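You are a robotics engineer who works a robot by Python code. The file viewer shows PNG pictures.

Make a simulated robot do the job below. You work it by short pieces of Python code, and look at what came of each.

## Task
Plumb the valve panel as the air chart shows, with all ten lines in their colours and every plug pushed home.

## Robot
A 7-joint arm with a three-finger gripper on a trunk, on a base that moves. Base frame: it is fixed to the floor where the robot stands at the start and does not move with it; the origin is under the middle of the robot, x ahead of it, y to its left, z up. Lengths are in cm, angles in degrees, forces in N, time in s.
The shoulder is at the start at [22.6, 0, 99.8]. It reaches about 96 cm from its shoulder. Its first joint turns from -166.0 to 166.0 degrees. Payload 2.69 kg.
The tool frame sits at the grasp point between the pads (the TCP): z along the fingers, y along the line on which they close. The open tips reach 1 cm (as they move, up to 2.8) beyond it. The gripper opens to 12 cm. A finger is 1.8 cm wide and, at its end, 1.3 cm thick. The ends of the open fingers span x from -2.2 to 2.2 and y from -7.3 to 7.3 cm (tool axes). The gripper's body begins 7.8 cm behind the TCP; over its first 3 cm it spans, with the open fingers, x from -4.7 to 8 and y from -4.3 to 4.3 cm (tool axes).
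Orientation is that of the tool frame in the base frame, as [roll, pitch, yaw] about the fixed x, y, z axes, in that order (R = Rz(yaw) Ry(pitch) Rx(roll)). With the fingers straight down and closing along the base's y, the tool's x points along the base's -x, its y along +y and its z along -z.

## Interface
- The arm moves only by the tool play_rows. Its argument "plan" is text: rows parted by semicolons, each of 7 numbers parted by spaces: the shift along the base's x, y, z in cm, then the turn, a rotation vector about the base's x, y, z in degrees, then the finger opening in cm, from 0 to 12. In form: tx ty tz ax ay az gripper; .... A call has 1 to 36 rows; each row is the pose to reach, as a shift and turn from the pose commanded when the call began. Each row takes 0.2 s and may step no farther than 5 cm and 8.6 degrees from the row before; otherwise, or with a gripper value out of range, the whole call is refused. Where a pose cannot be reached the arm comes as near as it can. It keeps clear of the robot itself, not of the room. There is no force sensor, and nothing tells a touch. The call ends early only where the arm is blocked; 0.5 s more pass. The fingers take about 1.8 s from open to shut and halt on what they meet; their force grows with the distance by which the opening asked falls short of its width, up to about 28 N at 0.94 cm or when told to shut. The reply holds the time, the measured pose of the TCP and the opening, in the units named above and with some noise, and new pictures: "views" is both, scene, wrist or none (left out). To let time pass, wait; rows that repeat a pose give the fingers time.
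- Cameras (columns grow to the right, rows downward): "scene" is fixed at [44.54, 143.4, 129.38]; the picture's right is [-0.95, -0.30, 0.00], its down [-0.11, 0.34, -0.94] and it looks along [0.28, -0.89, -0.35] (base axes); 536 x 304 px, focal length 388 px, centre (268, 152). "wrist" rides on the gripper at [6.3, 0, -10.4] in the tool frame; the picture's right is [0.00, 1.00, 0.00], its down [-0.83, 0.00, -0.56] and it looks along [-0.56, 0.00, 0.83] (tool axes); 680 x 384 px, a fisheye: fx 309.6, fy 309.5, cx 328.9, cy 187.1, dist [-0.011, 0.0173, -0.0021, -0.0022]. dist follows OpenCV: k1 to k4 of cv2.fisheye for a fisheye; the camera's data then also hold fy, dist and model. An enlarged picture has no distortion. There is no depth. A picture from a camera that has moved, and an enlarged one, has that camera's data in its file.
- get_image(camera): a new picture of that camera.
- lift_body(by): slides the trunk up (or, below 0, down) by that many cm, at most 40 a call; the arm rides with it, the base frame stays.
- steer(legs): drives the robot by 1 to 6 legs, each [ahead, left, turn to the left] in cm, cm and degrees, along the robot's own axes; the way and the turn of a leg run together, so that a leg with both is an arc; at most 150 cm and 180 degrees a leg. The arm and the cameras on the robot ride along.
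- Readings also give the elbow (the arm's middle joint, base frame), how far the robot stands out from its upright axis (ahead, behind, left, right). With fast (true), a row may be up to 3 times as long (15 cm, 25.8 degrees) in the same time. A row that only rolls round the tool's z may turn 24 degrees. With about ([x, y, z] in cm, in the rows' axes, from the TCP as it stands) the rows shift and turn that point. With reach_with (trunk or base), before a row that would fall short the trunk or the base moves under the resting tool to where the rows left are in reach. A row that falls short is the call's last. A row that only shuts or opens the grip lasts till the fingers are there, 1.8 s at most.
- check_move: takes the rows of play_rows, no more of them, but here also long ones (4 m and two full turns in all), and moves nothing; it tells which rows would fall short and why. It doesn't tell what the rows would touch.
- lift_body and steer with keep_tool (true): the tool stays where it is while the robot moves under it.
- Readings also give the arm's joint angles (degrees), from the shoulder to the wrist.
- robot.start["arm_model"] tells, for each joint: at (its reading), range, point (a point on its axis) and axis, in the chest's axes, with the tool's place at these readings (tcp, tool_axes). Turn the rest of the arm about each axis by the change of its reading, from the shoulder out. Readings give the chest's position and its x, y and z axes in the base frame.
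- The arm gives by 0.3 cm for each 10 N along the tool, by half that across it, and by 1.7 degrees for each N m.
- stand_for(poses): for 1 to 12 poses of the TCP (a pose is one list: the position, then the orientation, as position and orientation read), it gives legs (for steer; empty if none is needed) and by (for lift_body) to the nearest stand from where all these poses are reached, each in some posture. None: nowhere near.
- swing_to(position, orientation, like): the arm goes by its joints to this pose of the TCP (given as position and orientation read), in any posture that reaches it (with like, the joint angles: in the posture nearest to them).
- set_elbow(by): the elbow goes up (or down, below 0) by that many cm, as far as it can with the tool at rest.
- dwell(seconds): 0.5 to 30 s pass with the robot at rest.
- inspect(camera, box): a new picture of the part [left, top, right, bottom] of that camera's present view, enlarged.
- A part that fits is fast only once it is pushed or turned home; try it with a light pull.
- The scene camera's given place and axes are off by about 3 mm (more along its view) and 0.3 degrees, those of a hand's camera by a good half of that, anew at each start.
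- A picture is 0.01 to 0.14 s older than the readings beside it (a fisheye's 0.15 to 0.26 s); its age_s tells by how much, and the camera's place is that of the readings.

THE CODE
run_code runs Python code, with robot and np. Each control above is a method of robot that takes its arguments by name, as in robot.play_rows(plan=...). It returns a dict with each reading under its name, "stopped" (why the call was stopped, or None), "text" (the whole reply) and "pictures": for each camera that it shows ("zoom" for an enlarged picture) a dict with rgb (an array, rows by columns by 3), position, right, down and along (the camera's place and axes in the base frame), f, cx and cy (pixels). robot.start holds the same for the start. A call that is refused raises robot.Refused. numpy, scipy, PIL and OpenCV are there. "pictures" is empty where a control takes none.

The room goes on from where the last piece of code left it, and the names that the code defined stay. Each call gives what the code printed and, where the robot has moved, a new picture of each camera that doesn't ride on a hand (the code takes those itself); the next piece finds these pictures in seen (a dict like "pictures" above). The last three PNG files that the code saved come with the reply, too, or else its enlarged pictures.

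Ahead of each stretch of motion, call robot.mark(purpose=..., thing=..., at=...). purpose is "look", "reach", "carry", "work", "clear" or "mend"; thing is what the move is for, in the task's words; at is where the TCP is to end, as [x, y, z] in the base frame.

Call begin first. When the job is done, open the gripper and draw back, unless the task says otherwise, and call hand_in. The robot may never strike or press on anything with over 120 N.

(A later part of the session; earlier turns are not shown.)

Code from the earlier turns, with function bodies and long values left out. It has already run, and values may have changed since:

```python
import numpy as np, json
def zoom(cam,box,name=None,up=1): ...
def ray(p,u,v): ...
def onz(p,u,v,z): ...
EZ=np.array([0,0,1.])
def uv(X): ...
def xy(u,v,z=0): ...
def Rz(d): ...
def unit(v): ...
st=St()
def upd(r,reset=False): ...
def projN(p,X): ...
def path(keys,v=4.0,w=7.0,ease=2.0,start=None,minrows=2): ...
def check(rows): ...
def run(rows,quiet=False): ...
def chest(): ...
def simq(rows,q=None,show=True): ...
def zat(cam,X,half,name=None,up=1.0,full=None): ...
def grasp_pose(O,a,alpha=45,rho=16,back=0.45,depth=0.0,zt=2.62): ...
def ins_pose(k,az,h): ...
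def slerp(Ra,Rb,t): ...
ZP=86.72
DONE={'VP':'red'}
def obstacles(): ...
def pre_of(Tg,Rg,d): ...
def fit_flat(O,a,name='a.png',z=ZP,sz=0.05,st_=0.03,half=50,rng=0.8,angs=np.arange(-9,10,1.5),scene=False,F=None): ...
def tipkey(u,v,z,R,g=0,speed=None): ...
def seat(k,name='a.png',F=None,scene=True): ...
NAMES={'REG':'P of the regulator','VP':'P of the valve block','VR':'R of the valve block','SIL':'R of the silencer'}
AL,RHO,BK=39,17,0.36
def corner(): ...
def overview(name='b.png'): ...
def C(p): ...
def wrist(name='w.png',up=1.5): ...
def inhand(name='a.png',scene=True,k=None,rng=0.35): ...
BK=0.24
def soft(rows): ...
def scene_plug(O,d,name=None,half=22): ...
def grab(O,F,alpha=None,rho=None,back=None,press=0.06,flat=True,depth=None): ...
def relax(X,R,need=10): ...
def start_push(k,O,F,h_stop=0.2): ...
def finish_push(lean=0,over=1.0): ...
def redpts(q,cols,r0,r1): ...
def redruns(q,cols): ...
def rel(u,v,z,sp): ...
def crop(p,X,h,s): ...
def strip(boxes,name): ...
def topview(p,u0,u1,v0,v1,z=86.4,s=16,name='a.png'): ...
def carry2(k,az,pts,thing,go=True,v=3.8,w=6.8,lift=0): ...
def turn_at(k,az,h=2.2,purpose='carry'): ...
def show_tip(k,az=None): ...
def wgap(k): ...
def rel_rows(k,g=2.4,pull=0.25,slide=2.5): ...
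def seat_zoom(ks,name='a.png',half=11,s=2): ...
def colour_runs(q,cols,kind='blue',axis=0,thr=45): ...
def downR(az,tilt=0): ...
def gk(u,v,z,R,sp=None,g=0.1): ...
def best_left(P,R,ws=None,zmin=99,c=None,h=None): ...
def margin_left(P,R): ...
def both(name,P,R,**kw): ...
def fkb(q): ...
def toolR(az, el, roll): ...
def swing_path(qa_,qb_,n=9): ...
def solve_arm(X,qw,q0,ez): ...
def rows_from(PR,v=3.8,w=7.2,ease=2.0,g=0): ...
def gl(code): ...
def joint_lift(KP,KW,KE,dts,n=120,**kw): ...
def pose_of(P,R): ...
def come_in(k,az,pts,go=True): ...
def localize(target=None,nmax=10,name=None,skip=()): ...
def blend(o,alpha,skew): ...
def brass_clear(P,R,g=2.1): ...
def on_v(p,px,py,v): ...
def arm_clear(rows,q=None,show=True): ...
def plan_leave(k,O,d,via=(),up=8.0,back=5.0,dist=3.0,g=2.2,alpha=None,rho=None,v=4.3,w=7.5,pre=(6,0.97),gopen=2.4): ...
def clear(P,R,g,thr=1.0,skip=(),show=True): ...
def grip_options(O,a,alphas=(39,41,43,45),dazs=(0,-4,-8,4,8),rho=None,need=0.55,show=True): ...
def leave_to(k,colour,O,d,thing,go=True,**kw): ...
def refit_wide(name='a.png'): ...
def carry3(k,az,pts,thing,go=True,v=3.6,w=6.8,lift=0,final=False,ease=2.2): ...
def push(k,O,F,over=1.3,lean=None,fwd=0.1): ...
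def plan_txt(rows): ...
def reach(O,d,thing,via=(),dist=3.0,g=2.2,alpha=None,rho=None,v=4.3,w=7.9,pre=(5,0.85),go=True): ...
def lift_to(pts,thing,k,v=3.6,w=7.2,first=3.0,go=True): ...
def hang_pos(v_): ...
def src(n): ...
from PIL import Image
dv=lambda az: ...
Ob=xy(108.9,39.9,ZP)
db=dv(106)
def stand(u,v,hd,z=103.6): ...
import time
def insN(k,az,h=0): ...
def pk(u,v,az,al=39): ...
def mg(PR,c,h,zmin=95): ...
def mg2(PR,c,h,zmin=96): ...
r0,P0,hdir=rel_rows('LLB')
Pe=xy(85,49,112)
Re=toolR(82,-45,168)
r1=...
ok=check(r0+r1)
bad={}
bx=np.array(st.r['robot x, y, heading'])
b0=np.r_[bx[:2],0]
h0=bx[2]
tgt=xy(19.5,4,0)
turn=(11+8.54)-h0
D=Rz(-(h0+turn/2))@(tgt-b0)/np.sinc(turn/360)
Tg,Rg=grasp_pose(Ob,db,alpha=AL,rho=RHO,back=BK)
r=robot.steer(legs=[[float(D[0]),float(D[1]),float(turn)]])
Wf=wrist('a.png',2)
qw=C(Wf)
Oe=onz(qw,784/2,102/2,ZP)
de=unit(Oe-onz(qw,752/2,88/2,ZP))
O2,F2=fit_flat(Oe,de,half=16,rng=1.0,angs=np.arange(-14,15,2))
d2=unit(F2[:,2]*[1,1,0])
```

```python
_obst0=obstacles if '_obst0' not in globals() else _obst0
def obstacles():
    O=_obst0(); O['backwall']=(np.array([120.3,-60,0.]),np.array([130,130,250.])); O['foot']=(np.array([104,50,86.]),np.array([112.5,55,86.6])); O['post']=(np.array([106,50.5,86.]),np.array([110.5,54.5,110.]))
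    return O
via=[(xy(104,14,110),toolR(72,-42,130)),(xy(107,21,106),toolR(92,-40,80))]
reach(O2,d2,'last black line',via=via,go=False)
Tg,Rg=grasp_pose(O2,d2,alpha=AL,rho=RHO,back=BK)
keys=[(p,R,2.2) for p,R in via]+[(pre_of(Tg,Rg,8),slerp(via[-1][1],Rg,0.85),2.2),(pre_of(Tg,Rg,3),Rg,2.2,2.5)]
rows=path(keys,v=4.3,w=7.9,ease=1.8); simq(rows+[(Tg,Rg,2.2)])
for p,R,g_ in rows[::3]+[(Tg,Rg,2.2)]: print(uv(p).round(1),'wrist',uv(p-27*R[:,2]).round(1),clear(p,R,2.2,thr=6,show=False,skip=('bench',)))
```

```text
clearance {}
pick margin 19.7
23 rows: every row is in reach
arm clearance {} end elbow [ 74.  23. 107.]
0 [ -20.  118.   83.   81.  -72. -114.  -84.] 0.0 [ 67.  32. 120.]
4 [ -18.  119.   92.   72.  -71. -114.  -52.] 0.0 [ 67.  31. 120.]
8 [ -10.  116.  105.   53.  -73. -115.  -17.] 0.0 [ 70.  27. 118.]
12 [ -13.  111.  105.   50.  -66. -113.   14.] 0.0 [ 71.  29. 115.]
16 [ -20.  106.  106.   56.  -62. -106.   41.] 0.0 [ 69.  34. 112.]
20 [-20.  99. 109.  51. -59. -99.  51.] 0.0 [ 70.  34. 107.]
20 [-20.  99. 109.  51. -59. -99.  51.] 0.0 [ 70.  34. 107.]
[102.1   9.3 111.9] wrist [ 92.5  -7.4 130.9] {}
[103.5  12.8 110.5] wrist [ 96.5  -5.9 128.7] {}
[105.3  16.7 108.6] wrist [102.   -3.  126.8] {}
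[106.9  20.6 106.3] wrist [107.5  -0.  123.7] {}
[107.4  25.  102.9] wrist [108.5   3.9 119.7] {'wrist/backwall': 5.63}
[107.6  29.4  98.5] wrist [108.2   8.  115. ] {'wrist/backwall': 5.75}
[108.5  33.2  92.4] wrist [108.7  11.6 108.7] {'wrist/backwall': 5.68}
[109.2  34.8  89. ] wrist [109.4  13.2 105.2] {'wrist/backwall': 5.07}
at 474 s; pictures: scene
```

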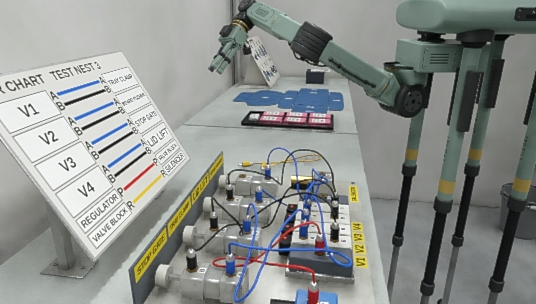

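```python
via=[(xy(104,14,109),toolR(66,-41,130)),(xy(107,21,104.5),toolR(86,-39,80))]
if reach(O2,d2,'last black line',via=via):
    O,F=fit_flat(O2,d2,rng=1.2,angs=np.arange(-14,15,2))
```

```text
clearance {}
pick margin 19.7
23 rows: every row is in reach
arm clearance {} end elbow [ 74.  23. 108.]
t 478.4 pos [102.25  49.09  91.62] err [-0.224 -0.171  0.011] rot err [ 0.009 -0.163  0.107] gap 2.22 
  q [-19.5 104.8 114.4  54.6 -66.8 -98.7  48.4] elbow [69.68, 34.02, 110.99] stopped None
fit O [102.056  54.657  86.741] axis [-0.363  0.931 -0.035] q [(65, 88, 0.002)] {}
score 0.65 (np.int64(0), 0) uv [109.041  38.895  86.741] az 102.7 moved [-0.059  0.598  0.031]
at 478 s; pictures: scene, a.png
```

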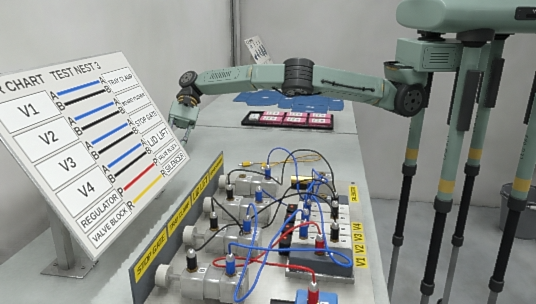

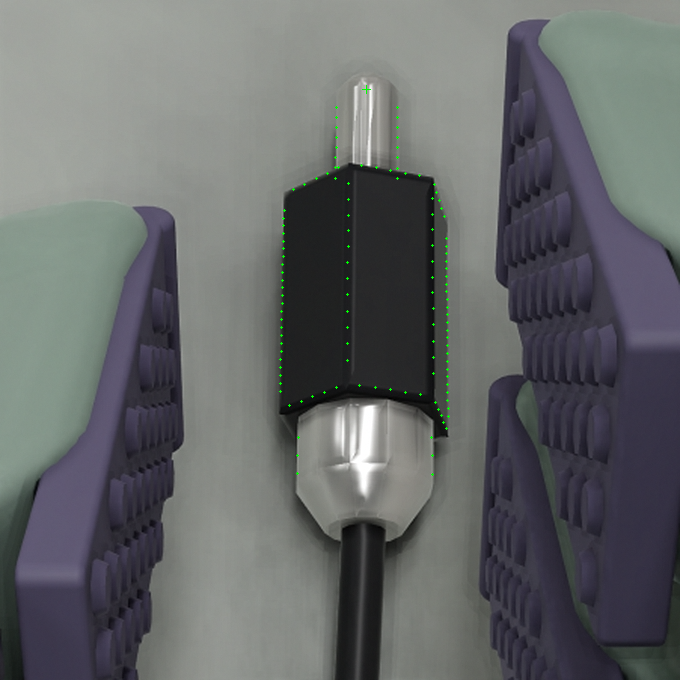

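```python
ok=grab(O,F); print(ok, st.gap)
```

```text
clearance {}
to [102.65   51.207  89.005] depth -0.04 bias [-0.287 -0.061  0.166]
t 480.6 pos [102.91  51.21  89.04] err [-0.026 -0.058  0.201] rot err [ 0.376 -0.282 -0.139] gap 1.4 
  q [-19.9 101.9 115.2  52.6 -64.3 -95.1  49.4] elbow [69.51, 34.27, 109.2] stopped None
wrist score 0.62 (np.float64(-1.5), 0)
in tool: front [0.398 0.139 4.022] alpha 40.5 skew 1.6 roll 29.3
in tool: front [0.398 0.139 4.022] alpha 40.5 skew 1.6 roll 29.3
leading fingertip below the hex face by 0.32
True 1.4
at 481 s; pictures: scene, a.png
```

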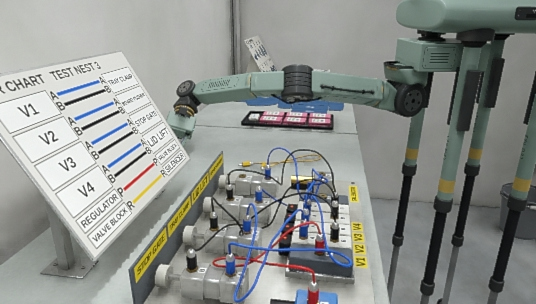

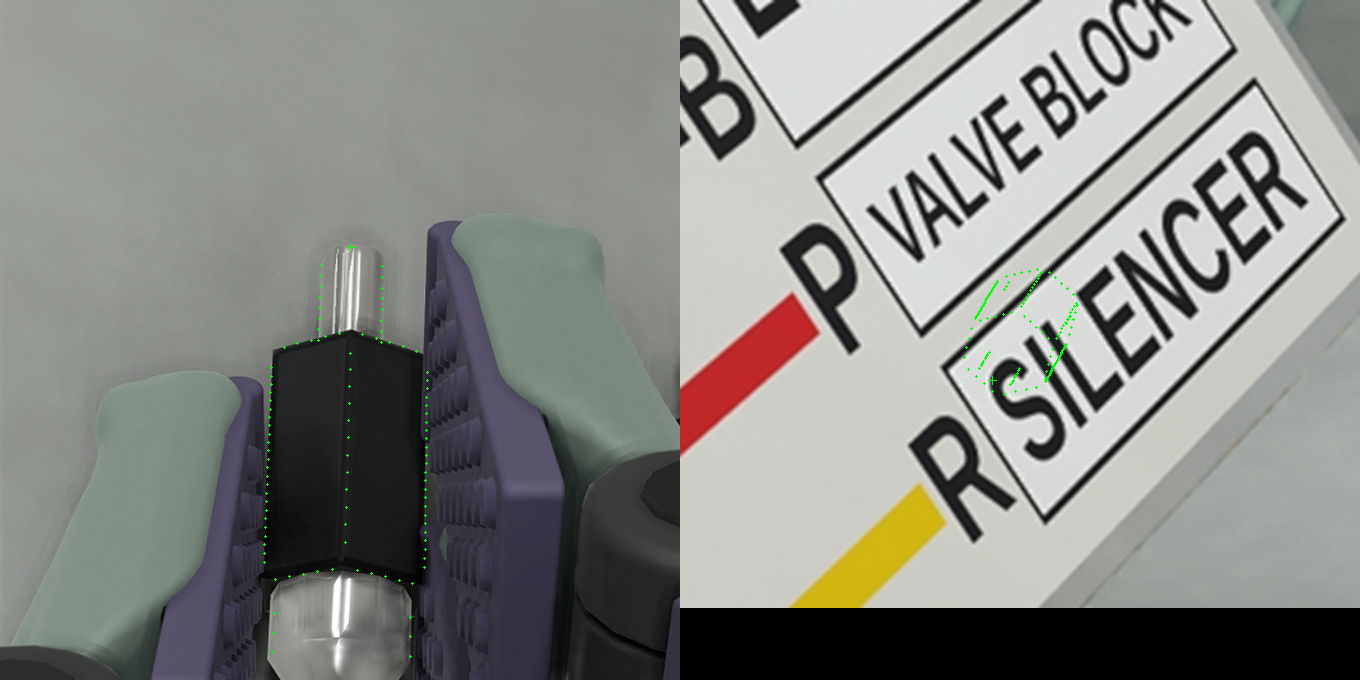

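```python
c_,h_=chest()
for (u_,v_) in ((58,33),(61,33),(64,33),(67,33),(70,33),(70,35),(73,35),(76,35)):
    s=''
    for az in (-60,-75,-90):
        res=None
        for al in (39,42,45,48):
            Tg,Rg=grasp_pose(xy(u_,v_,ZP),dv(az),alpha=al,rho=RHO,back=BK,depth=-0.04)
            cl=clear(Tg,Rg,2.2,thr=1.0,show=False,skip=('bench',))
            if min(list(cl.values())+[1])>0.4: res=al; break
        s+='  az%d alpha %s m%d'%(az,res,mg2((Tg,Rg),c_,h_,92))
    print(u_,v_,s)
pts=[(108,36,100,toolR(88,-30,42)),(104,30,116,toolR(60,-18,82)),(97,26,131,toolR(28,-5,122),3.0),(87,29,136.5,toolR(8,-2,143),2.4),(78,35,135,toolR(-5,-2,150),1.8)]
lift_to(pts,'black line','V2B',go=False)
keys=[(st.CP+3*EZ,st.CR,0,2.2)]+[tipkey(*p[:3],p[3],speed=p[4] if len(p)>4 else None) for p in pts]
simq(path(keys,v=3.6,w=7.2,ease=2.6));
```

```text
58 33   az-60 alpha 39 m19  az-75 alpha 39 m15  az-90 alpha 42 m13
61 33   az-60 alpha 39 m20  az-75 alpha 48 m18  az-90 alpha None m14
64 33   az-60 alpha 48 m22  az-75 alpha None m19  az-90 alpha None m14
67 33   az-60 alpha None m23  az-75 alpha None m20  az-90 alpha 45 m15
70 33   az-60 alpha None m24  az-75 alpha 45 m18  az-90 alpha 42 m12
70 35   az-60 alpha None m22  az-75 alpha 48 m18  az-90 alpha 45 m13
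73 35   az-60 alpha 48 m23  az-75 alpha 45 m18  az-90 alpha 45 m12
76 35   az-60 alpha 48 m24  az-75 alpha 48 m18  az-90 alpha 45 m11
32 rows: every row is in reach
arm clearance {} end elbow [ 33.  43. 105.]
0 [-20. 102. 115.  52. -65. -95.  50.] 0.0 [ 70.  34. 109.]
6 [ -22.  116.  110.   65.  -62. -105.   26.] 0.0 [ 67.  34. 118.]
12 [ -47.  123.   80.  100.  -51. -100.   -1.] 0.0 [ 55.  40. 123.]
18 [-74. 121.  53. 117. -53. -76. -19.] 0.0 [ 41.  44. 123.]
24 [-92. 103.  34. 119. -79. -58.  -8.] 0.0 [ 29.  47. 114.]
30 [ -95.   89.   26.  115. -101.  -61.   15.] 0.0 [ 27.  48. 105.]
31 [ -95.   88.   26.  114. -102.  -62.   16.] 0.0 [ 27.  48. 105.]
at 481 s; pictures: scene
```

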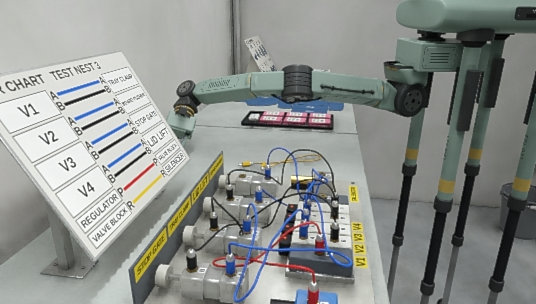

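```python
pts=[(108,36,100,toolR(88,-30,42)),(104.5,30,116,toolR(60,-18,82)),(98,26,131,toolR(28,-5,122),3.0),(88,29,136.5,toolR(8,-2,143),2.4),(79,35,135,toolR(-5,-2,150),1.8)]
if lift_to(pts,'black line','V2B'):
    Wf=wrist(None); Image.fromarray(Wf['rgb']).save('a.png')
    q=C(zoom('scene',[225,110,385,200],'b.png',2))
    print('held',uv(st.T+st.R@st.o))
```

```text
32 rows: every row is in reach
arm clearance {} end elbow [ 34.  43. 105.]
t 487.4 pos [ 68.87  45.73 135.25] err [-0.074 -0.047 -0.165] rot err [-0.06  -0.005  0.097] gap 1.4 
  q [-71.1  82.6   8.3 112.9 -84.1 -85.2  13.9] elbow [40.19, 50.48, 100.73] stopped None
held [ 79.077  34.867 134.982]
at 488 s; pictures: scene, a.png, b.png
```

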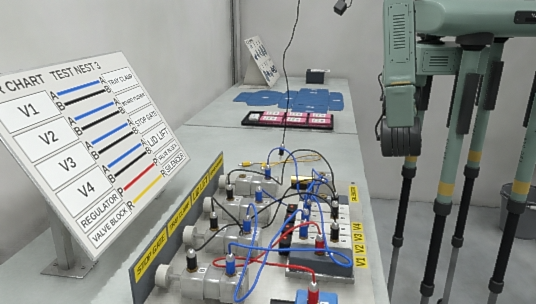

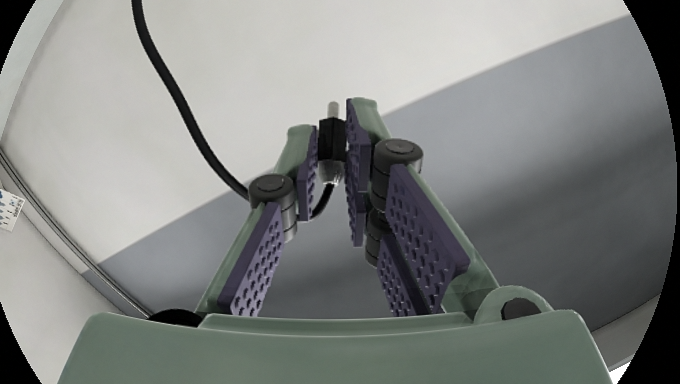

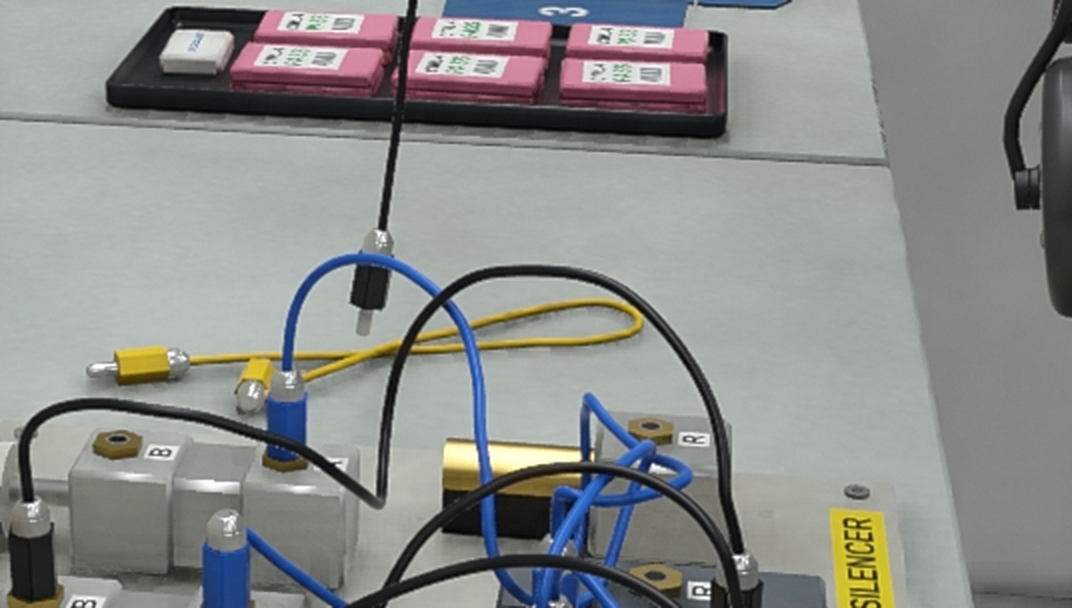

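```python
ims=[]
for i in range(4):
    r=robot.inspect(camera='scene',box=[255,130,335,175]); q=C(r['pictures']['zoom']); ims.append(q['rgb']); print(r['text'][:60].replace('\n',' ')); time.sleep(0.25)
Image.fromarray(np.vstack([np.hstack(ims[:2]),np.hstack(ims[2:])])).save('a.png')
```

```text
6.70 times; it has an f, cx and cy of its own
6.70 times; it has an f, cx and cy of its own
6.70 times; it has an f, cx and cy of its own
6.70 times; it has an f, cx and cy of its own
at 493 s; pictures: a.png
```

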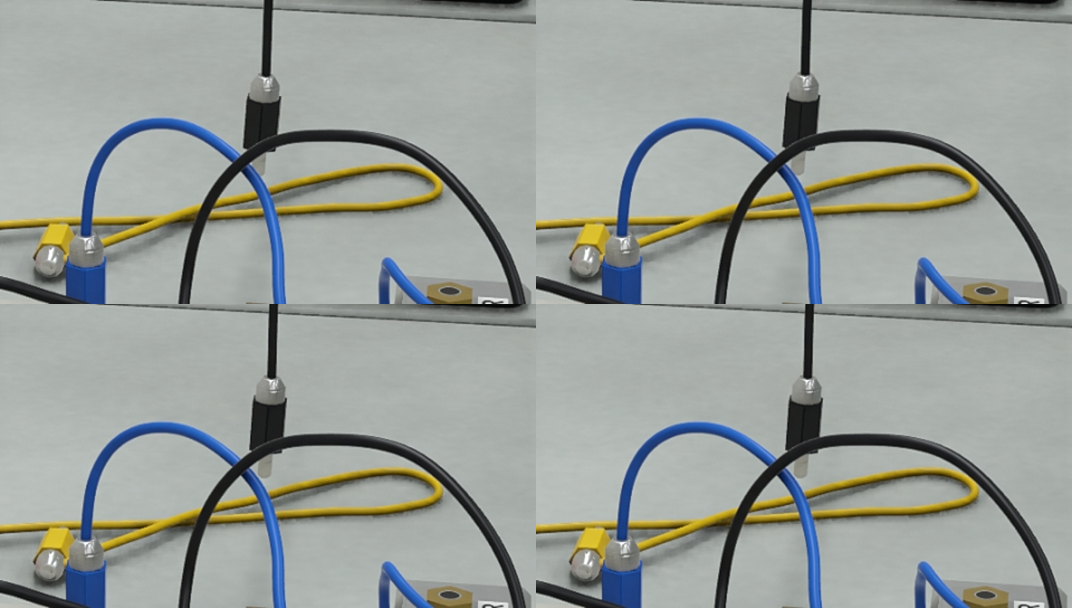

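```python
print('shadow',uv(onz(q,266,255,86.0)))
for v_ in (29,31,33): print(v_,uv(on_v(q,265,172,v_)))
for px in [(440,187),(400,205),(300,210),(200,215)]: print(px,uv(onz(q,*px,86.2)).round(1))
DONE['V4B']='black'
for az in (-5,0,5):
    print(az,mg2(ins_pose('V2B',az,0),c_,h_,85)); clear(*ins_pose('V2B',az,0),1.45,thr=1.5); clear(*ins_pose('V2B',az,0),2.2,thr=1.0)
pts=[(77.2,35,132,0.02,1.5),(77,39,127,0.12,2.2),(74,47,121,0.35),(67,58,113,0.72),(61.5,68.5,104,0.97),(62.2,71.0,98.5,1.0)]
carry3('V2B',1,pts,'black line',final=True,go=False)
R0_=st.CR; Th,Rh=ins_pose('V2B',1,2.3)
keys=[tipkey(*p[:3],relax(xy(*p[:3]),slerp(R0_,Rh,p[3])),speed=p[4] if len(p)>4 else None) for p in pts]+[(Th,Rh,0,1.8)]
rows=path(keys,v=3.6,w=6.8,ease=2.2); simq(rows)
for p,R,g_ in rows[::3]: print(uv(p+R@st.o).round(1),'axis',uv(R@st.f[:,2]).round(2))
```

```text
shadow [73.366 31.587 86.   ]
29 [73.732 29.    88.845]
31 [73.57  31.    89.612]
33 [73.408 33.    90.379]
(440, 187) [66.2 22.7 86.2]
(400, 205) [67.9 25.2 86.2]
(300, 210) [72.3 26.6 86.2]
(200, 215) [76.7 28.  86.2]
-5 31
clearance {'finger/block': 0.18, 'finger/nutV3B': 1.41, 'finger/plugV3B': 1.13, 'finger/nutV2B': 0.71, 'finger/nutV1B': 1.26, 'finger/plugV1B': 1.19}
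clearance {'finger/block': 0.17, 'finger/plugV3B': 0.76, 'finger/nutV2B': 0.71, 'finger/nutV1B': 0.94, 'finger/plugV1B': 0.82}
0 32
clearance {'finger/block': 0.18, 'finger/nutV3B': 1.26, 'finger/plugV3B': 1.11, 'finger/nutV2B': 0.75, 'finger/nutV1B': 1.41, 'finger/plugV1B': 1.27}
clearance {'finger/block': 0.17, 'finger/plugV3B': 0.74, 'finger/nutV2B': 0.75, 'finger/plugV1B': 0.89}
5 33
clearance {'finger/block': 0.18, 'finger/nutV3B': 1.15, 'finger/plugV3B': 1.03, 'finger/nutV2B': 0.77, 'finger/plugV1B': 1.2}
clearance {'finger/block': 0.17, 'finger/nutV3B': 0.9, 'finger/plugV3B': 0.65, 'finger/nutV2B': 0.8, 'finger/plugV1B': 0.83}
26 rows: every row is in reach
arm clearance {} end elbow [36. 43. 94.]
clearance {'finger/block': 0.18, 'finger/nutV2B': 0.76}
0 [-71.  82.   8. 113. -85. -85.  14.] 0.0 [ 40.  50. 101.]
4 [-74.  75.   8. 118. -86. -88.  15.] 0.0 [39. 50. 96.]
8 [-80.  72.  10. 108. -89. -98.  19.] 0.0 [35. 49. 95.]
12 [ -89.   76.   17.   90.  -89. -109.   25.] 0.0 [30. 48. 97.]
16 [ -93.   82.   26.   67.  -85. -112.   39.] 0.0 [ 28.  48. 100.]
20 [ -91.   75.   28.   64.  -77. -108.   46.] 0.0 [29. 48. 96.]
22 [ -92.   73.   28.   65.  -76. -108.   47.] 0.0 [29. 48. 94.]
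[ 78.7  34.9 134.7] axis [ 0.77  0.28 -0.57]
[ 77.   35.6 130.7] axis [ 0.75  0.28 -0.6 ]
[ 76.5  41.  125.3] axis [ 0.66  0.27 -0.7 ]
[ 72.7  49.4 119.3] axis [ 0.47  0.22 -0.85]
[ 67.5  57.2 113.6] axis [ 0.25  0.13 -0.96]
[ 62.7  64.9 107.8] axis [ 0.09  0.05 -1.  ]
[62.1 70.8 99.5] axis [ 0.  0. -1.]
[62.4 71.2 94.3] axis [ 0. -0. -1.]
at 493 s; pictures: scene
```

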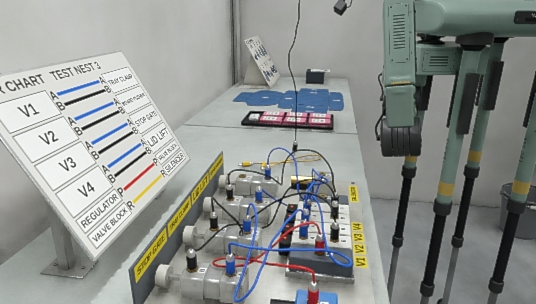

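```python
pts=[(77.7,33.8,132,0.02,1.4),(77.6,38.2,127,0.12,2.2),(74.5,46.5,121,0.35),(67,58,113,0.72),(61.3,68.5,104.5,0.97),(62.1,71.1,98.5,1.0)]
if carry3('V2B',0,pts,'black line',final=True):
    O,F=inhand(k='V2B'); corner(); show_tip('V2B'); overview('c.png')
```

```text
27 rows: every row is in reach
arm clearance {} end elbow [36. 43. 95.]
clearance {'finger/block': 0.18, 'finger/nutV2B': 0.75}
t 498.3 pos [48.91 79.2  97.02] err [ 0.001 -0.09  -0.032] rot err [ 0.226 -0.116 -0.148] gap 1.4 
  q [-100.1   79.6   47.7   64.1  -93.4  -97.3   47.2] elbow [24.83, 46.63, 97.93] stopped None
localize {'V2B': (0.001, 0.61), 'VR': (0.022, 0.46), 'SIL': (0.025, 0.34)} 
  shift uv [-0.003 -0.054 -0.077] turn [0.027 0.054 0.093]
wrist score 0.64 (np.float64(0.0), 0)
in tool: front [0.426 0.152 3.936] alpha 40.2 skew 2.3 roll 27.7
wrist only: tip-hole [-0.016 -0.078  1.034]
scene score 0.63 slide 0.13 tip 0.0 weight 41.8
fit O [51.285 79.603 93.704] axis [ 0.009  0.013 -1.   ] q [(44, 72, 0.005), (20, 88, 0.003)] {}
in tool: front [0.384 0.156 4.052] alpha 39.8 skew 2.2 roll 29.2
tip-hole [ 0.101 -0.076  0.973] tilt [0.611 0.656]
leading fingertip below the hex face by 0.29
at 499 s; pictures: scene, a.png, b.png, c.png
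```

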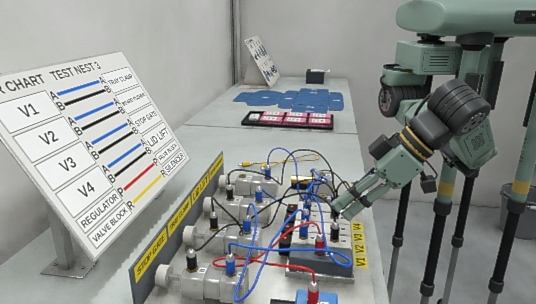

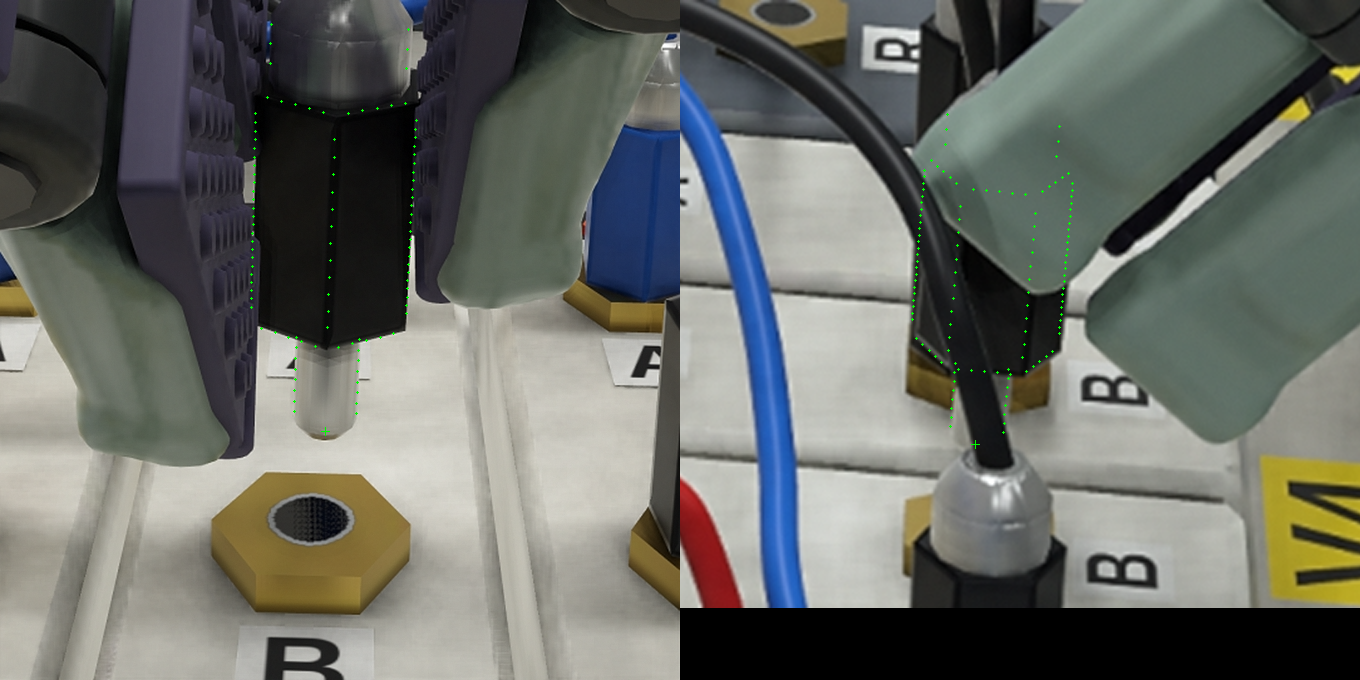

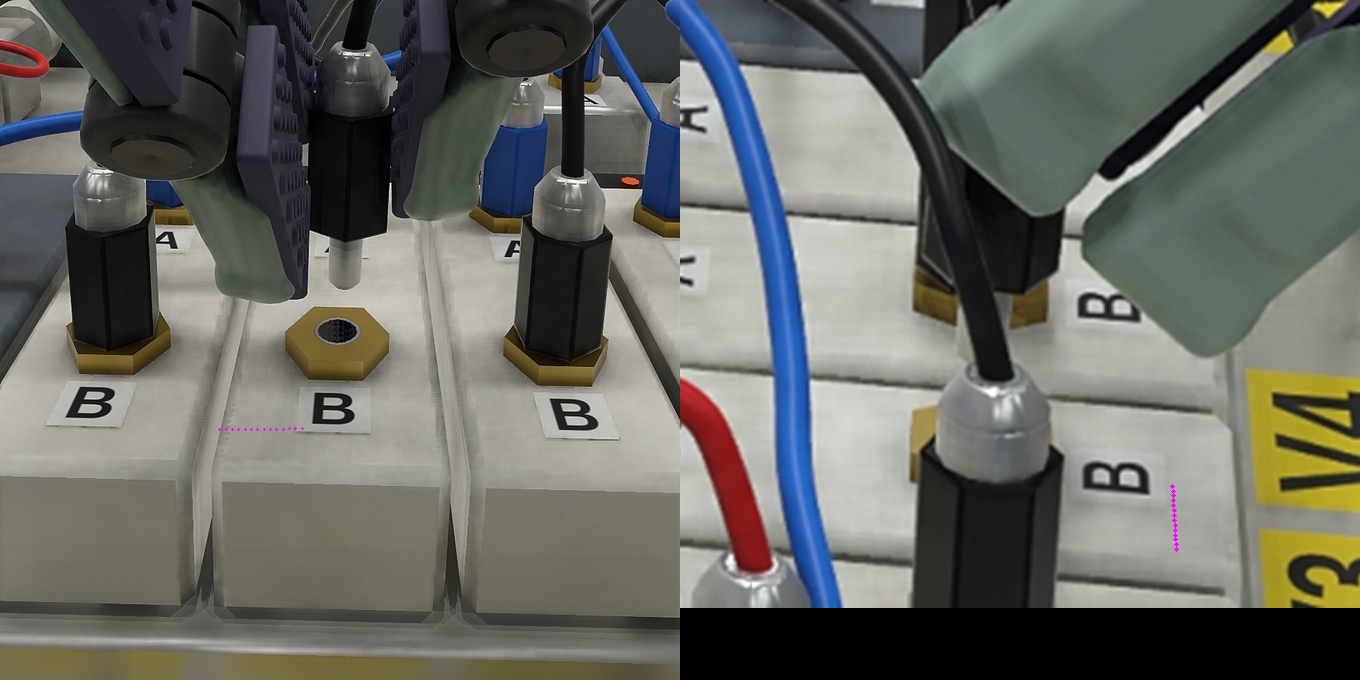

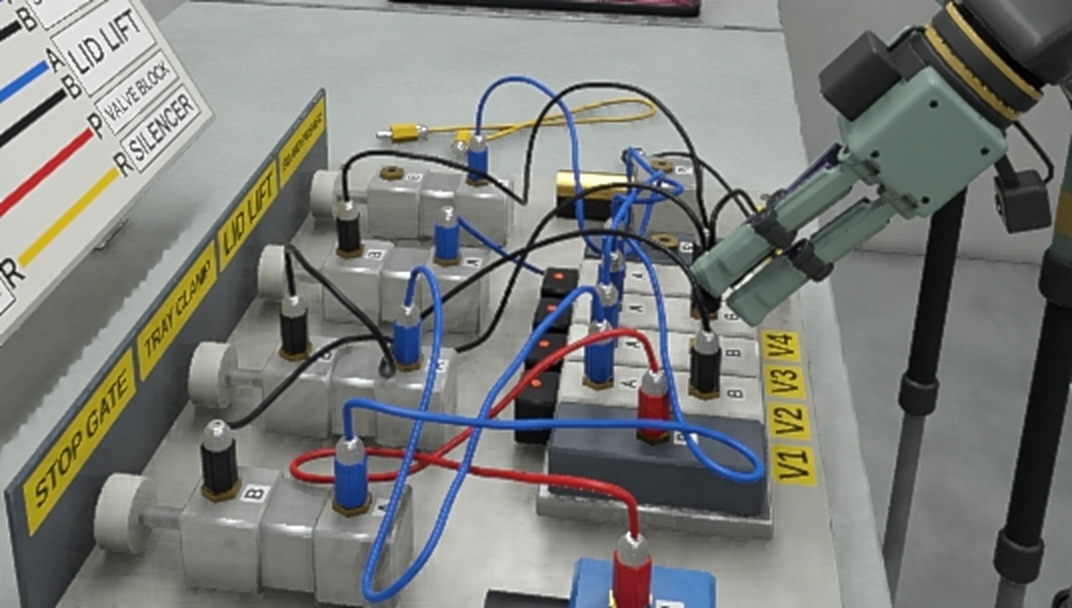

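```python
push('V2B',O,F,lean=1.5)
seat('V2B','a.png'); wgap('V2B')
q=C(zoom('scene',[285,145,385,202],'b.png',2))
```

```text
t 501.5 pos [48.82 79.34 94.68] err [-0.191 -0.088  1.116] rot err [ 0.723 -1.168  0.245] gap 1.4 
  q [-100.    77.6   48.4   64.6  -91.5  -96.7   47.7] elbow [25.0, 46.31, 96.44] stopped None
front by hand [ 0.018  0.046 -0.212]
scene gap -0.15 score 0.57 roll 4
!! no ports found
wrist gap -0.2 score 0.52 roll 3
at 502 s; pictures: scene, a.png, b.png
```

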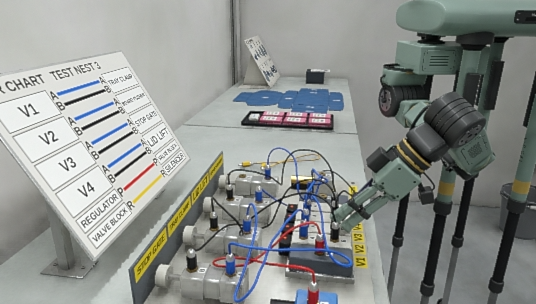

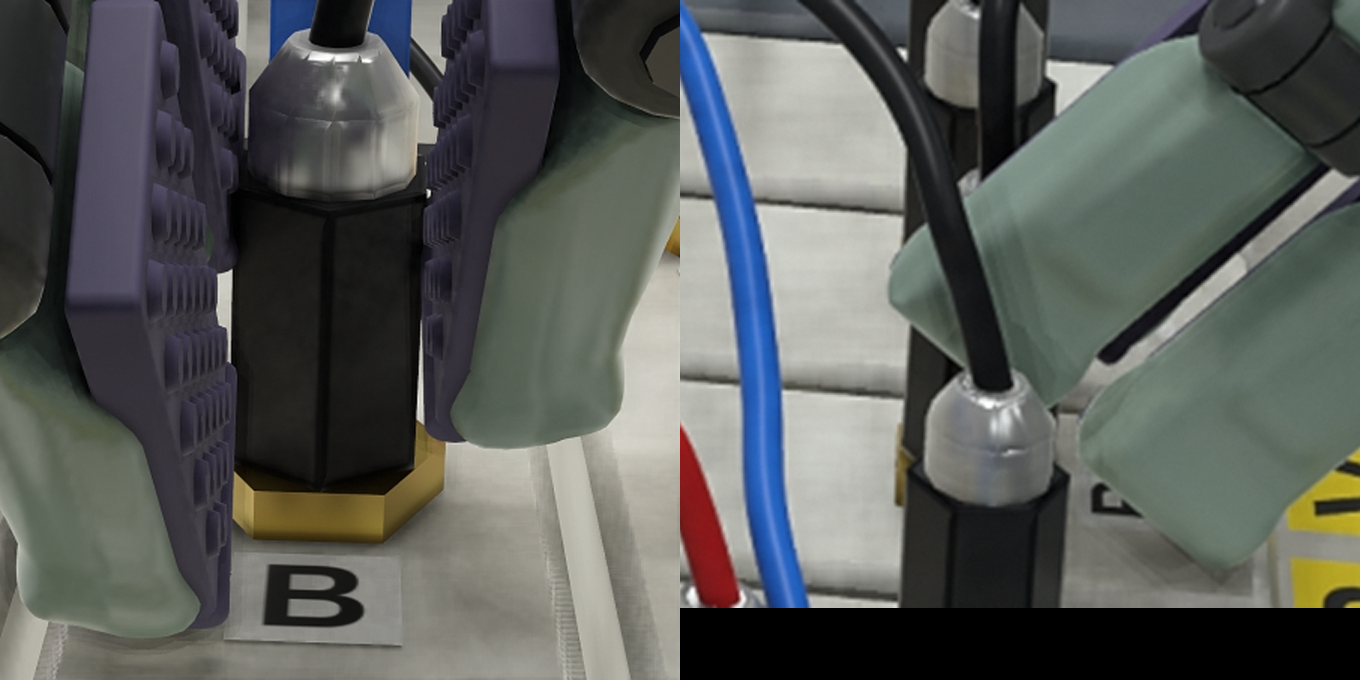

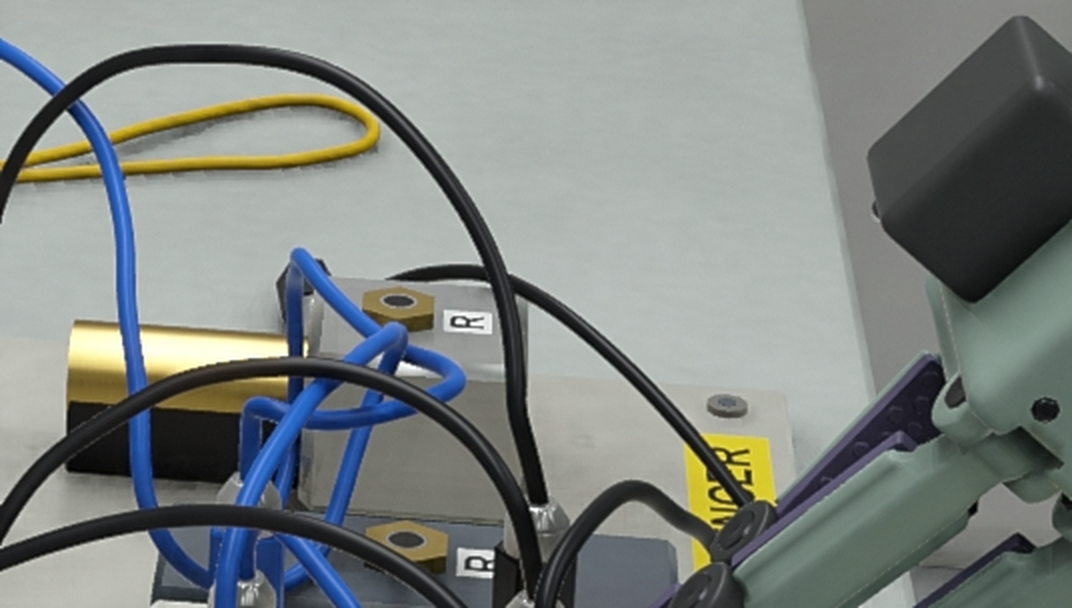

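```python
print(uv(onz(q,305/2,285/2,86.9)))
Wf=wrist(None); X=xy(68,36,87); print(projN(C(Wf),X))
Image.fromarray(Wf['rgb'][::-1,::-1].copy()).resize((1360,768),Image.LANCZOS).save('a.png')
q2=C(zat('scene',X,18,'b.png',2))
```

```text
[67.84  35.611 86.9  ]
[ 18.86  127.075]
at 502 s; pictures: a.png, b.png
```

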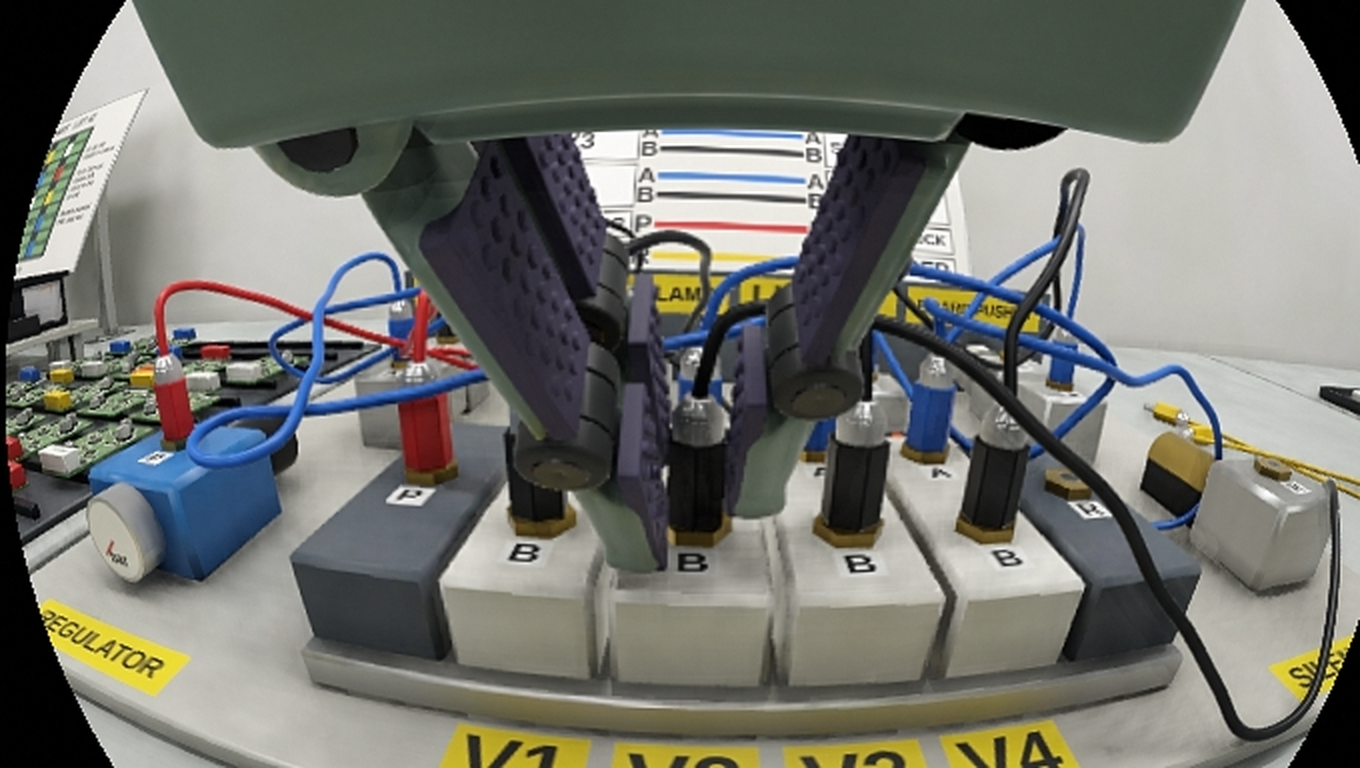

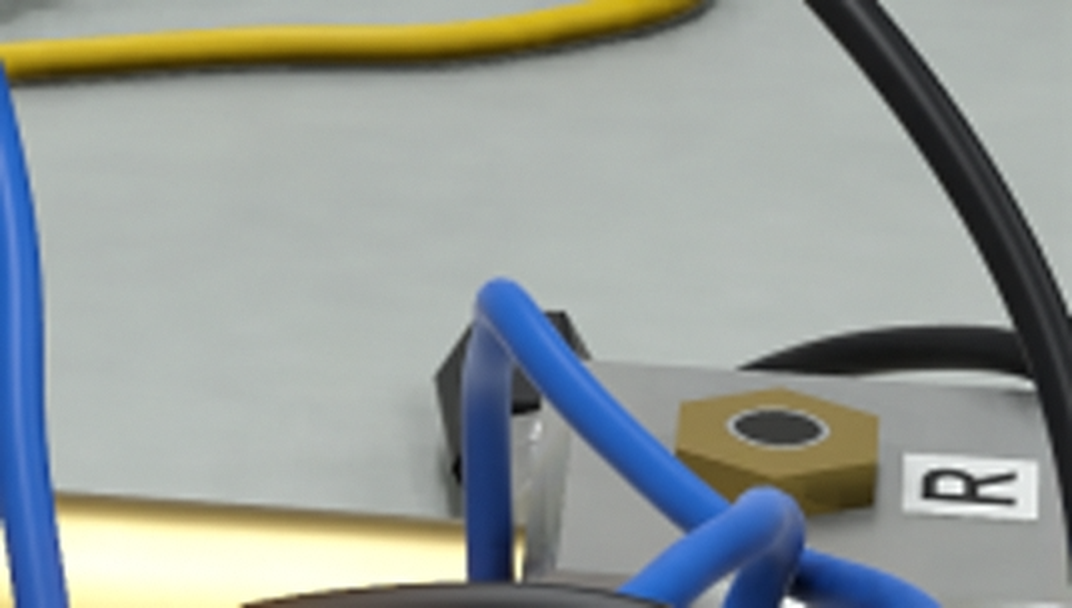

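```python
qw=C(Wf)
def wpx(x,y): return (679-x/2,383-y/2)
for (x,y) in [(1328,480),(1337,520),(1335,600),(1315,690),(1260,737),(1215,690),(1150,570),(1080,470),(960,360),(880,322)]:
    o,dd=ray(qw,*wpx(x,y)); best=None
    for px in [(390,278),(420,272),(450,270),(490,273),(530,288),(570,318),(620,370),(680,435),(740,505)]:
        o2,d2_=ray(q,px[0]/2,px[1]/2); n=np.cross(dd,d2_); dist=abs((o2-o)@n)/np.linalg.norm(n); t=np.cross(o2-o,d2_)@n/(n@n)
        if best is None or dist<best[0]: best=(dist,uv(o+t*dd).round(1),px)
    print((x,y),round(best[0],2),best[1],best[2],' on bench',uv(onz(qw,*wpx(x,y),86.9)).round(1))
Oe=xy(68.3,34.8,ZP)
O2,d2=scene_plug(Oe,dv(-75),'a.png',half=16)
```

```text
(1328, 480) 0.04 [62.4 46.4 91.8] (530, 288)  on bench [72.1 29.  86.9]
(1337, 520) 0.38 [60.3 48.3 91.2] (620, 370)  on bench [67.  35.3 86.9]
(1335, 600) 0.6 [58.9 48.4 88.7] (680, 435)  on bench [60.7 44.4 86.9]
(1315, 690) 1.97 [57.1 50.  86.3] (740, 505)  on bench [56.7 51.  86.9]
(1260, 737) 4.09 [56.3 54.3 86.3] (740, 505)  on bench [55.9 55.1 86.9]
(1215, 690) 3.38 [57.  57.2 88.4] (740, 505)  on bench [58.2 55.2 86.9]
(1150, 570) 1.56 [58.2 60.6 91.9] (740, 505)  on bench [65.3 53.  86.9]
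(1080, 470) 0.55 [58.7 63.3 94.2] (740, 505)  on bench [75.5 50.3 86.9]
(960, 360) 0.01 [59.  66.4 96.3] (740, 505)  on bench [100.9  47.3  86.9]
(880, 322) 0.17 [59.2 68.  96.9] (740, 505)  on bench [119.4  50.   86.9]
scene score 0.56 (np.int64(-6), 0) uv [67.848 35.025 86.72 ] az -81.0
at 502 s; pictures: a.png
```

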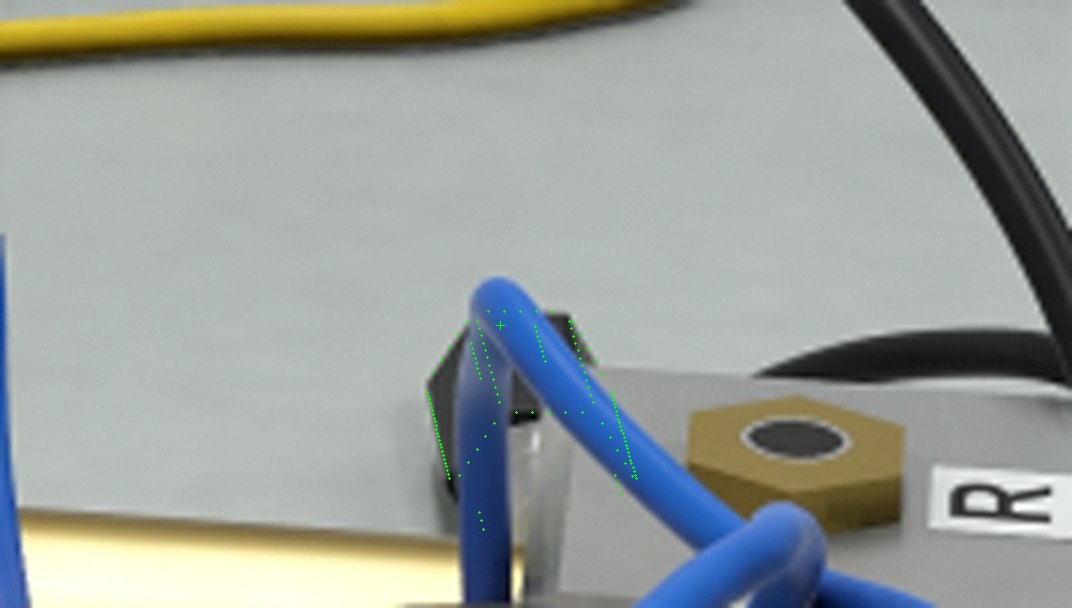

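```python
for rho in (17,22,-17):
    for al in (42,45,47,49,52):
        Tg,Rg=grasp_pose(O2,d2,alpha=al,rho=rho,back=0.2,depth=-0.04)
        low=min((Tg+Rg@np.array(p))[2] for p in ([-2.2,0.75,2.74],[-0.9,-0.75,2.74],[-0.9,-2.0,2.7],[-2.2,2.0,2.7]))
        print(rho,al,clear(Tg,Rg,2.2,thr=1.2,show=False,skip=('bench',)),'low',round(low,2),'m',mg2((Tg,Rg),c_,h_,92))
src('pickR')
```

```text
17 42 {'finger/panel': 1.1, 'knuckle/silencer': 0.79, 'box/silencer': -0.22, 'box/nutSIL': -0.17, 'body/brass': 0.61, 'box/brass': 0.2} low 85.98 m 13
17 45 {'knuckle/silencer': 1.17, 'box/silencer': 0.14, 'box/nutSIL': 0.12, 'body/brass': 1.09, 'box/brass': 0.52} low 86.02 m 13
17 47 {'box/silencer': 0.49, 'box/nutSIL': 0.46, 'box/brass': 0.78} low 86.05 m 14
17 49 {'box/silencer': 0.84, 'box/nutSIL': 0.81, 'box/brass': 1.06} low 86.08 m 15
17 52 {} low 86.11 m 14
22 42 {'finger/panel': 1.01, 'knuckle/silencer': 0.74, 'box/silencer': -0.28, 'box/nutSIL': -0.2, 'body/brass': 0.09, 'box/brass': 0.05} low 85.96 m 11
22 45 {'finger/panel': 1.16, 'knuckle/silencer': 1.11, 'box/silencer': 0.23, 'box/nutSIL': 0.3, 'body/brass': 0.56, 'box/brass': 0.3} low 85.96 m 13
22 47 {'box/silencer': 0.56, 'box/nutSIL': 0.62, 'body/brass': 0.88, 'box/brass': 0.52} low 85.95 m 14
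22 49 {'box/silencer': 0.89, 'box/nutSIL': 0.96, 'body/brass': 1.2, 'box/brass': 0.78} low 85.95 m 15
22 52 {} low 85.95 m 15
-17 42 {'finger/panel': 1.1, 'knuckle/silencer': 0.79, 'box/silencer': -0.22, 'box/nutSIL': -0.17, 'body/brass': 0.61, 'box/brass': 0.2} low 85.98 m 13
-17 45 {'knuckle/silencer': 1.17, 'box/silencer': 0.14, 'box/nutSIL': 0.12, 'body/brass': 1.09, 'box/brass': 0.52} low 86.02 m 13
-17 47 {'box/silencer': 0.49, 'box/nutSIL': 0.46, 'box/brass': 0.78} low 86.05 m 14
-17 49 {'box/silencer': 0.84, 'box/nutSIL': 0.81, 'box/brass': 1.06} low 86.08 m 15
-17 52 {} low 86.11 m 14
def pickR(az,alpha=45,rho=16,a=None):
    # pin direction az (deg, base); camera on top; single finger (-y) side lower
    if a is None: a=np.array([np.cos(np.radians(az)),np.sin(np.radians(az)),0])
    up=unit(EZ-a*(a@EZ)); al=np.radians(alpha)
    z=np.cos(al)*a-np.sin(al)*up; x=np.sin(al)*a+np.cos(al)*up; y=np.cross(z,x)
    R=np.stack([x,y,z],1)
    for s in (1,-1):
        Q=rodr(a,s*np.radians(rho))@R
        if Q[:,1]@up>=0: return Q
at 502 s; pictures: none, as the robot has not moved
```

```python
def plan_leave2(k,O,d,via,alpha,slide=5.0,gopen=2.3,g=2.2,pre=(5,0.85),back=None,dist=3.0,v=4.3,w=7.5):
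    r0,P0,hdir=rel_rows(k,g=gopen)
    Tg,Rg=grasp_pose(O,d,alpha=alpha,rho=RHO,back=BK if back is None else back)
    keys=[(P0+2.5*EZ-2.2*hdir,st.Ral,gopen,1.6),(P0+(slide+1.0)*EZ-slide*hdir,st.Ral,gopen,2.8)]+[(p,R,g) for p,R in via]
    keys+=[(pre_of(Tg,Rg,dist+pre[0]),slerp(keys[-1][1],Rg,pre[1]),g),(pre_of(Tg,Rg,dist),Rg,g,2.5)]
    r1=soft(path(keys,v=v,w=w,ease=1.8,start=(P0,st.Ral,gopen))); return r0,r1,Tg,Rg
def go_leave(k,colour,plan,thing,go=True):
    r0,r1,Tg,Rg=plan; ok=check(r0+r1); A=arm_clear(r0+r1+[(Tg,Rg,2)]); DONE[k]=colour; bad={}
    if not ok or not go: simq(r0+r1+[(Tg,Rg,2)])
    for p,R,g_ in r1[4:]:
        for kk,vv in clear(p,R,g_,thr=0.6,show=False).items(): bad[kk]=min(vv,bad.get(kk,9))
    if bad: print('path passes close to',bad)
    if ok and go and not bad and min(list(A.values())+[9])>0.5:
        robot.mark(purpose='clear',thing='plug in port '+NAMES[k],at=[float(x) for x in r0[-1][0]]); run(r0)
        robot.mark(purpose='reach',thing=thing,at=[float(x) for x in Tg]); run(r1); return True
    return False
via=[(xy(56.5,65,109),toolR(-12,-49,208)),(xy(61,55,111.5),toolR(-38,-48,265)),(xy(64.5,47,107),toolR(-64,-47,325))]
plan=plan_leave2('V2B',O2,d2,via,47,back=0.2)
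go_leave('V2B','black',plan,'other plug of the black line',go=False)
for p,R,g_ in plan[1][::3]: print(uv(p).round(1), 'cam',uv(p+R@np.array([8,0,-10.4])).round(1),'tip',uv(p+R@np.array([0,0,2.7])).round(1),'box',uv(p+R@np.array([-4.9,0,-7.9])).round(1))
```

```text
36 rows: every row is in reach
arm clearance {} end elbow [ 36.  44. 102.]
0 [-100.   78.   49.   64.  -91.  -97.   48.] 0.01 [25. 47. 97.]
7 [-100.   80.   48.   62.  -93.  -99.   48.] 0.0 [25. 47. 98.]
14 [-103.   90.   44.   67. -111. -111.    7.] 0.0 [ 23.  46. 105.]
21 [-102.   95.   55.   75. -132. -113.  -50.] 0.0 [ 24.  46. 107.]
28 [ -93.   97.   74.   83. -140. -112.  -94.] 0.0 [ 30.  49. 107.]
35 [ -92.   92.   83.   89. -137. -111. -104.] 0.0 [ 30.  49. 104.]
36 [ -93.   89.   84.   92. -134. -109. -104.] 0.0 [ 29.  49. 102.]
[59.8 71.3 95.5] cam [47.  71.4 98.7] tip [61.4 71.2 93.4] box [ 58.7  71.6 104.8]
[55.7 71.6 99.8] cam [ 43.   71.6 103. ] tip [57.4 71.5 97.7] box [ 54.7  71.9 109. ]
[ 56.3  65.9 108.5] cam [ 43.6  64.9 111.7] tip [ 58.   65.5 106.4] box [ 54.9  68.2 117.4]
[ 58.5  60.  110.7] cam [ 46.3  58.3 115.3] tip [ 60.2  59.3 108.7] box [ 57.2  64.9 118.5]
[ 60.9  55.3 111.5] cam [ 50.   53.6 118.6] tip [ 62.3  54.2 109.5] box [ 60.   62.1 117.7]
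[ 62.6  51.1 110.2] cam [ 54.   49.7 120.1] tip [ 63.7  49.7 108.2] box [ 61.7  59.  115. ]
[ 64.3  47.4 107.3] cam [ 58.8  47.3 119.3] tip [ 65.1  45.8 105.4] box [ 63.2  56.1 110.5]
[ 67.9  43.5 102.3] cam [ 66.7  44.4 115.4] tip [ 68.2  41.7 100.3] box [ 66.9  52.3 104.9]
[69.8 39.9 94.8] cam [ 72.7  41.5 107.5] tip [69.6 38.  92.9] box [69.1 48.9 97.2]
[68.8 39.1 91.9] cam [ 72.4  40.9 104.4] tip [68.5 37.2 90. ] box [68.1 48.1 94.2]
at 502 s; pictures: scene
```

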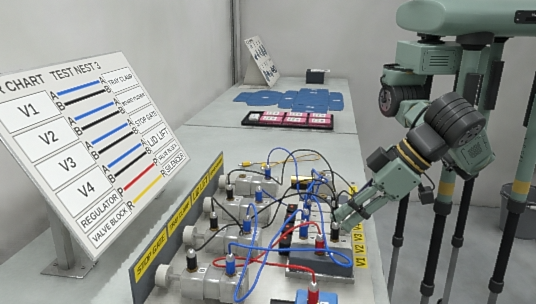

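```python
if go_leave('V2B','black',plan,'other plug of the black line'):
    O,F=fit_flat(O2,d2,rng=1.2,angs=np.arange(-14,15,2))
    overview('b.png'); grip_options(O,unit(F[:,2]*[1,1,0]),alphas=(44,45,46,47,48),dazs=(0,-2))
```

```text
36 rows: every row is in reach
arm clearance {} end elbow [ 36.  44. 102.]
t 503.1 pos [48.85 79.39 95.07] err [-0.061 -0.028 -0.044] rot err [-0.066  0.111  0.205] gap 2.26 
  q [-99.4  78.7  48.3  63.5 -91.2 -98.1  47.3] elbow [25.17, 46.76, 97.22] stopped None
t 509.1 pos [62.22 48.91 91.84] err [-0.023  0.025 -0.078] rot err [-0.042 -0.105 -0.034] gap 2.26 
  q [ -92.2  103.6   94.8   89.2 -146.1 -103.2  -94.1] elbow [30.47, 48.31, 110.48] stopped None
fit O [61.825 44.319 86.785] axis [ 0.28  -0.96   0.016] q [(60, 88, 0.004)] {}
score 0.61 (np.int64(-2), 0) uv [67.721 34.647 86.785] az -82.3 moved [-0.07  -0.393  0.065]
alpha 47 turn 0 0.55 {'box/silencer': 0.6, 'box/nutSIL': 0.55, 'box/brass': 0.75}
alpha 47 turn -2 0.7 {'box/silencer': 0.72, 'box/nutSIL': 0.7, 'box/brass': 0.75}
alpha 48 turn 0 0.73 {'box/silencer': 0.77, 'box/nutSIL': 0.73, 'box/brass': 0.92}
alpha 46 turn -2 0.53 {'box/silencer': 0.55, 'box/nutSIL': 0.53, 'box/brass': 0.59}
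at 509 s; pictures: scene, a.png, b.png
```

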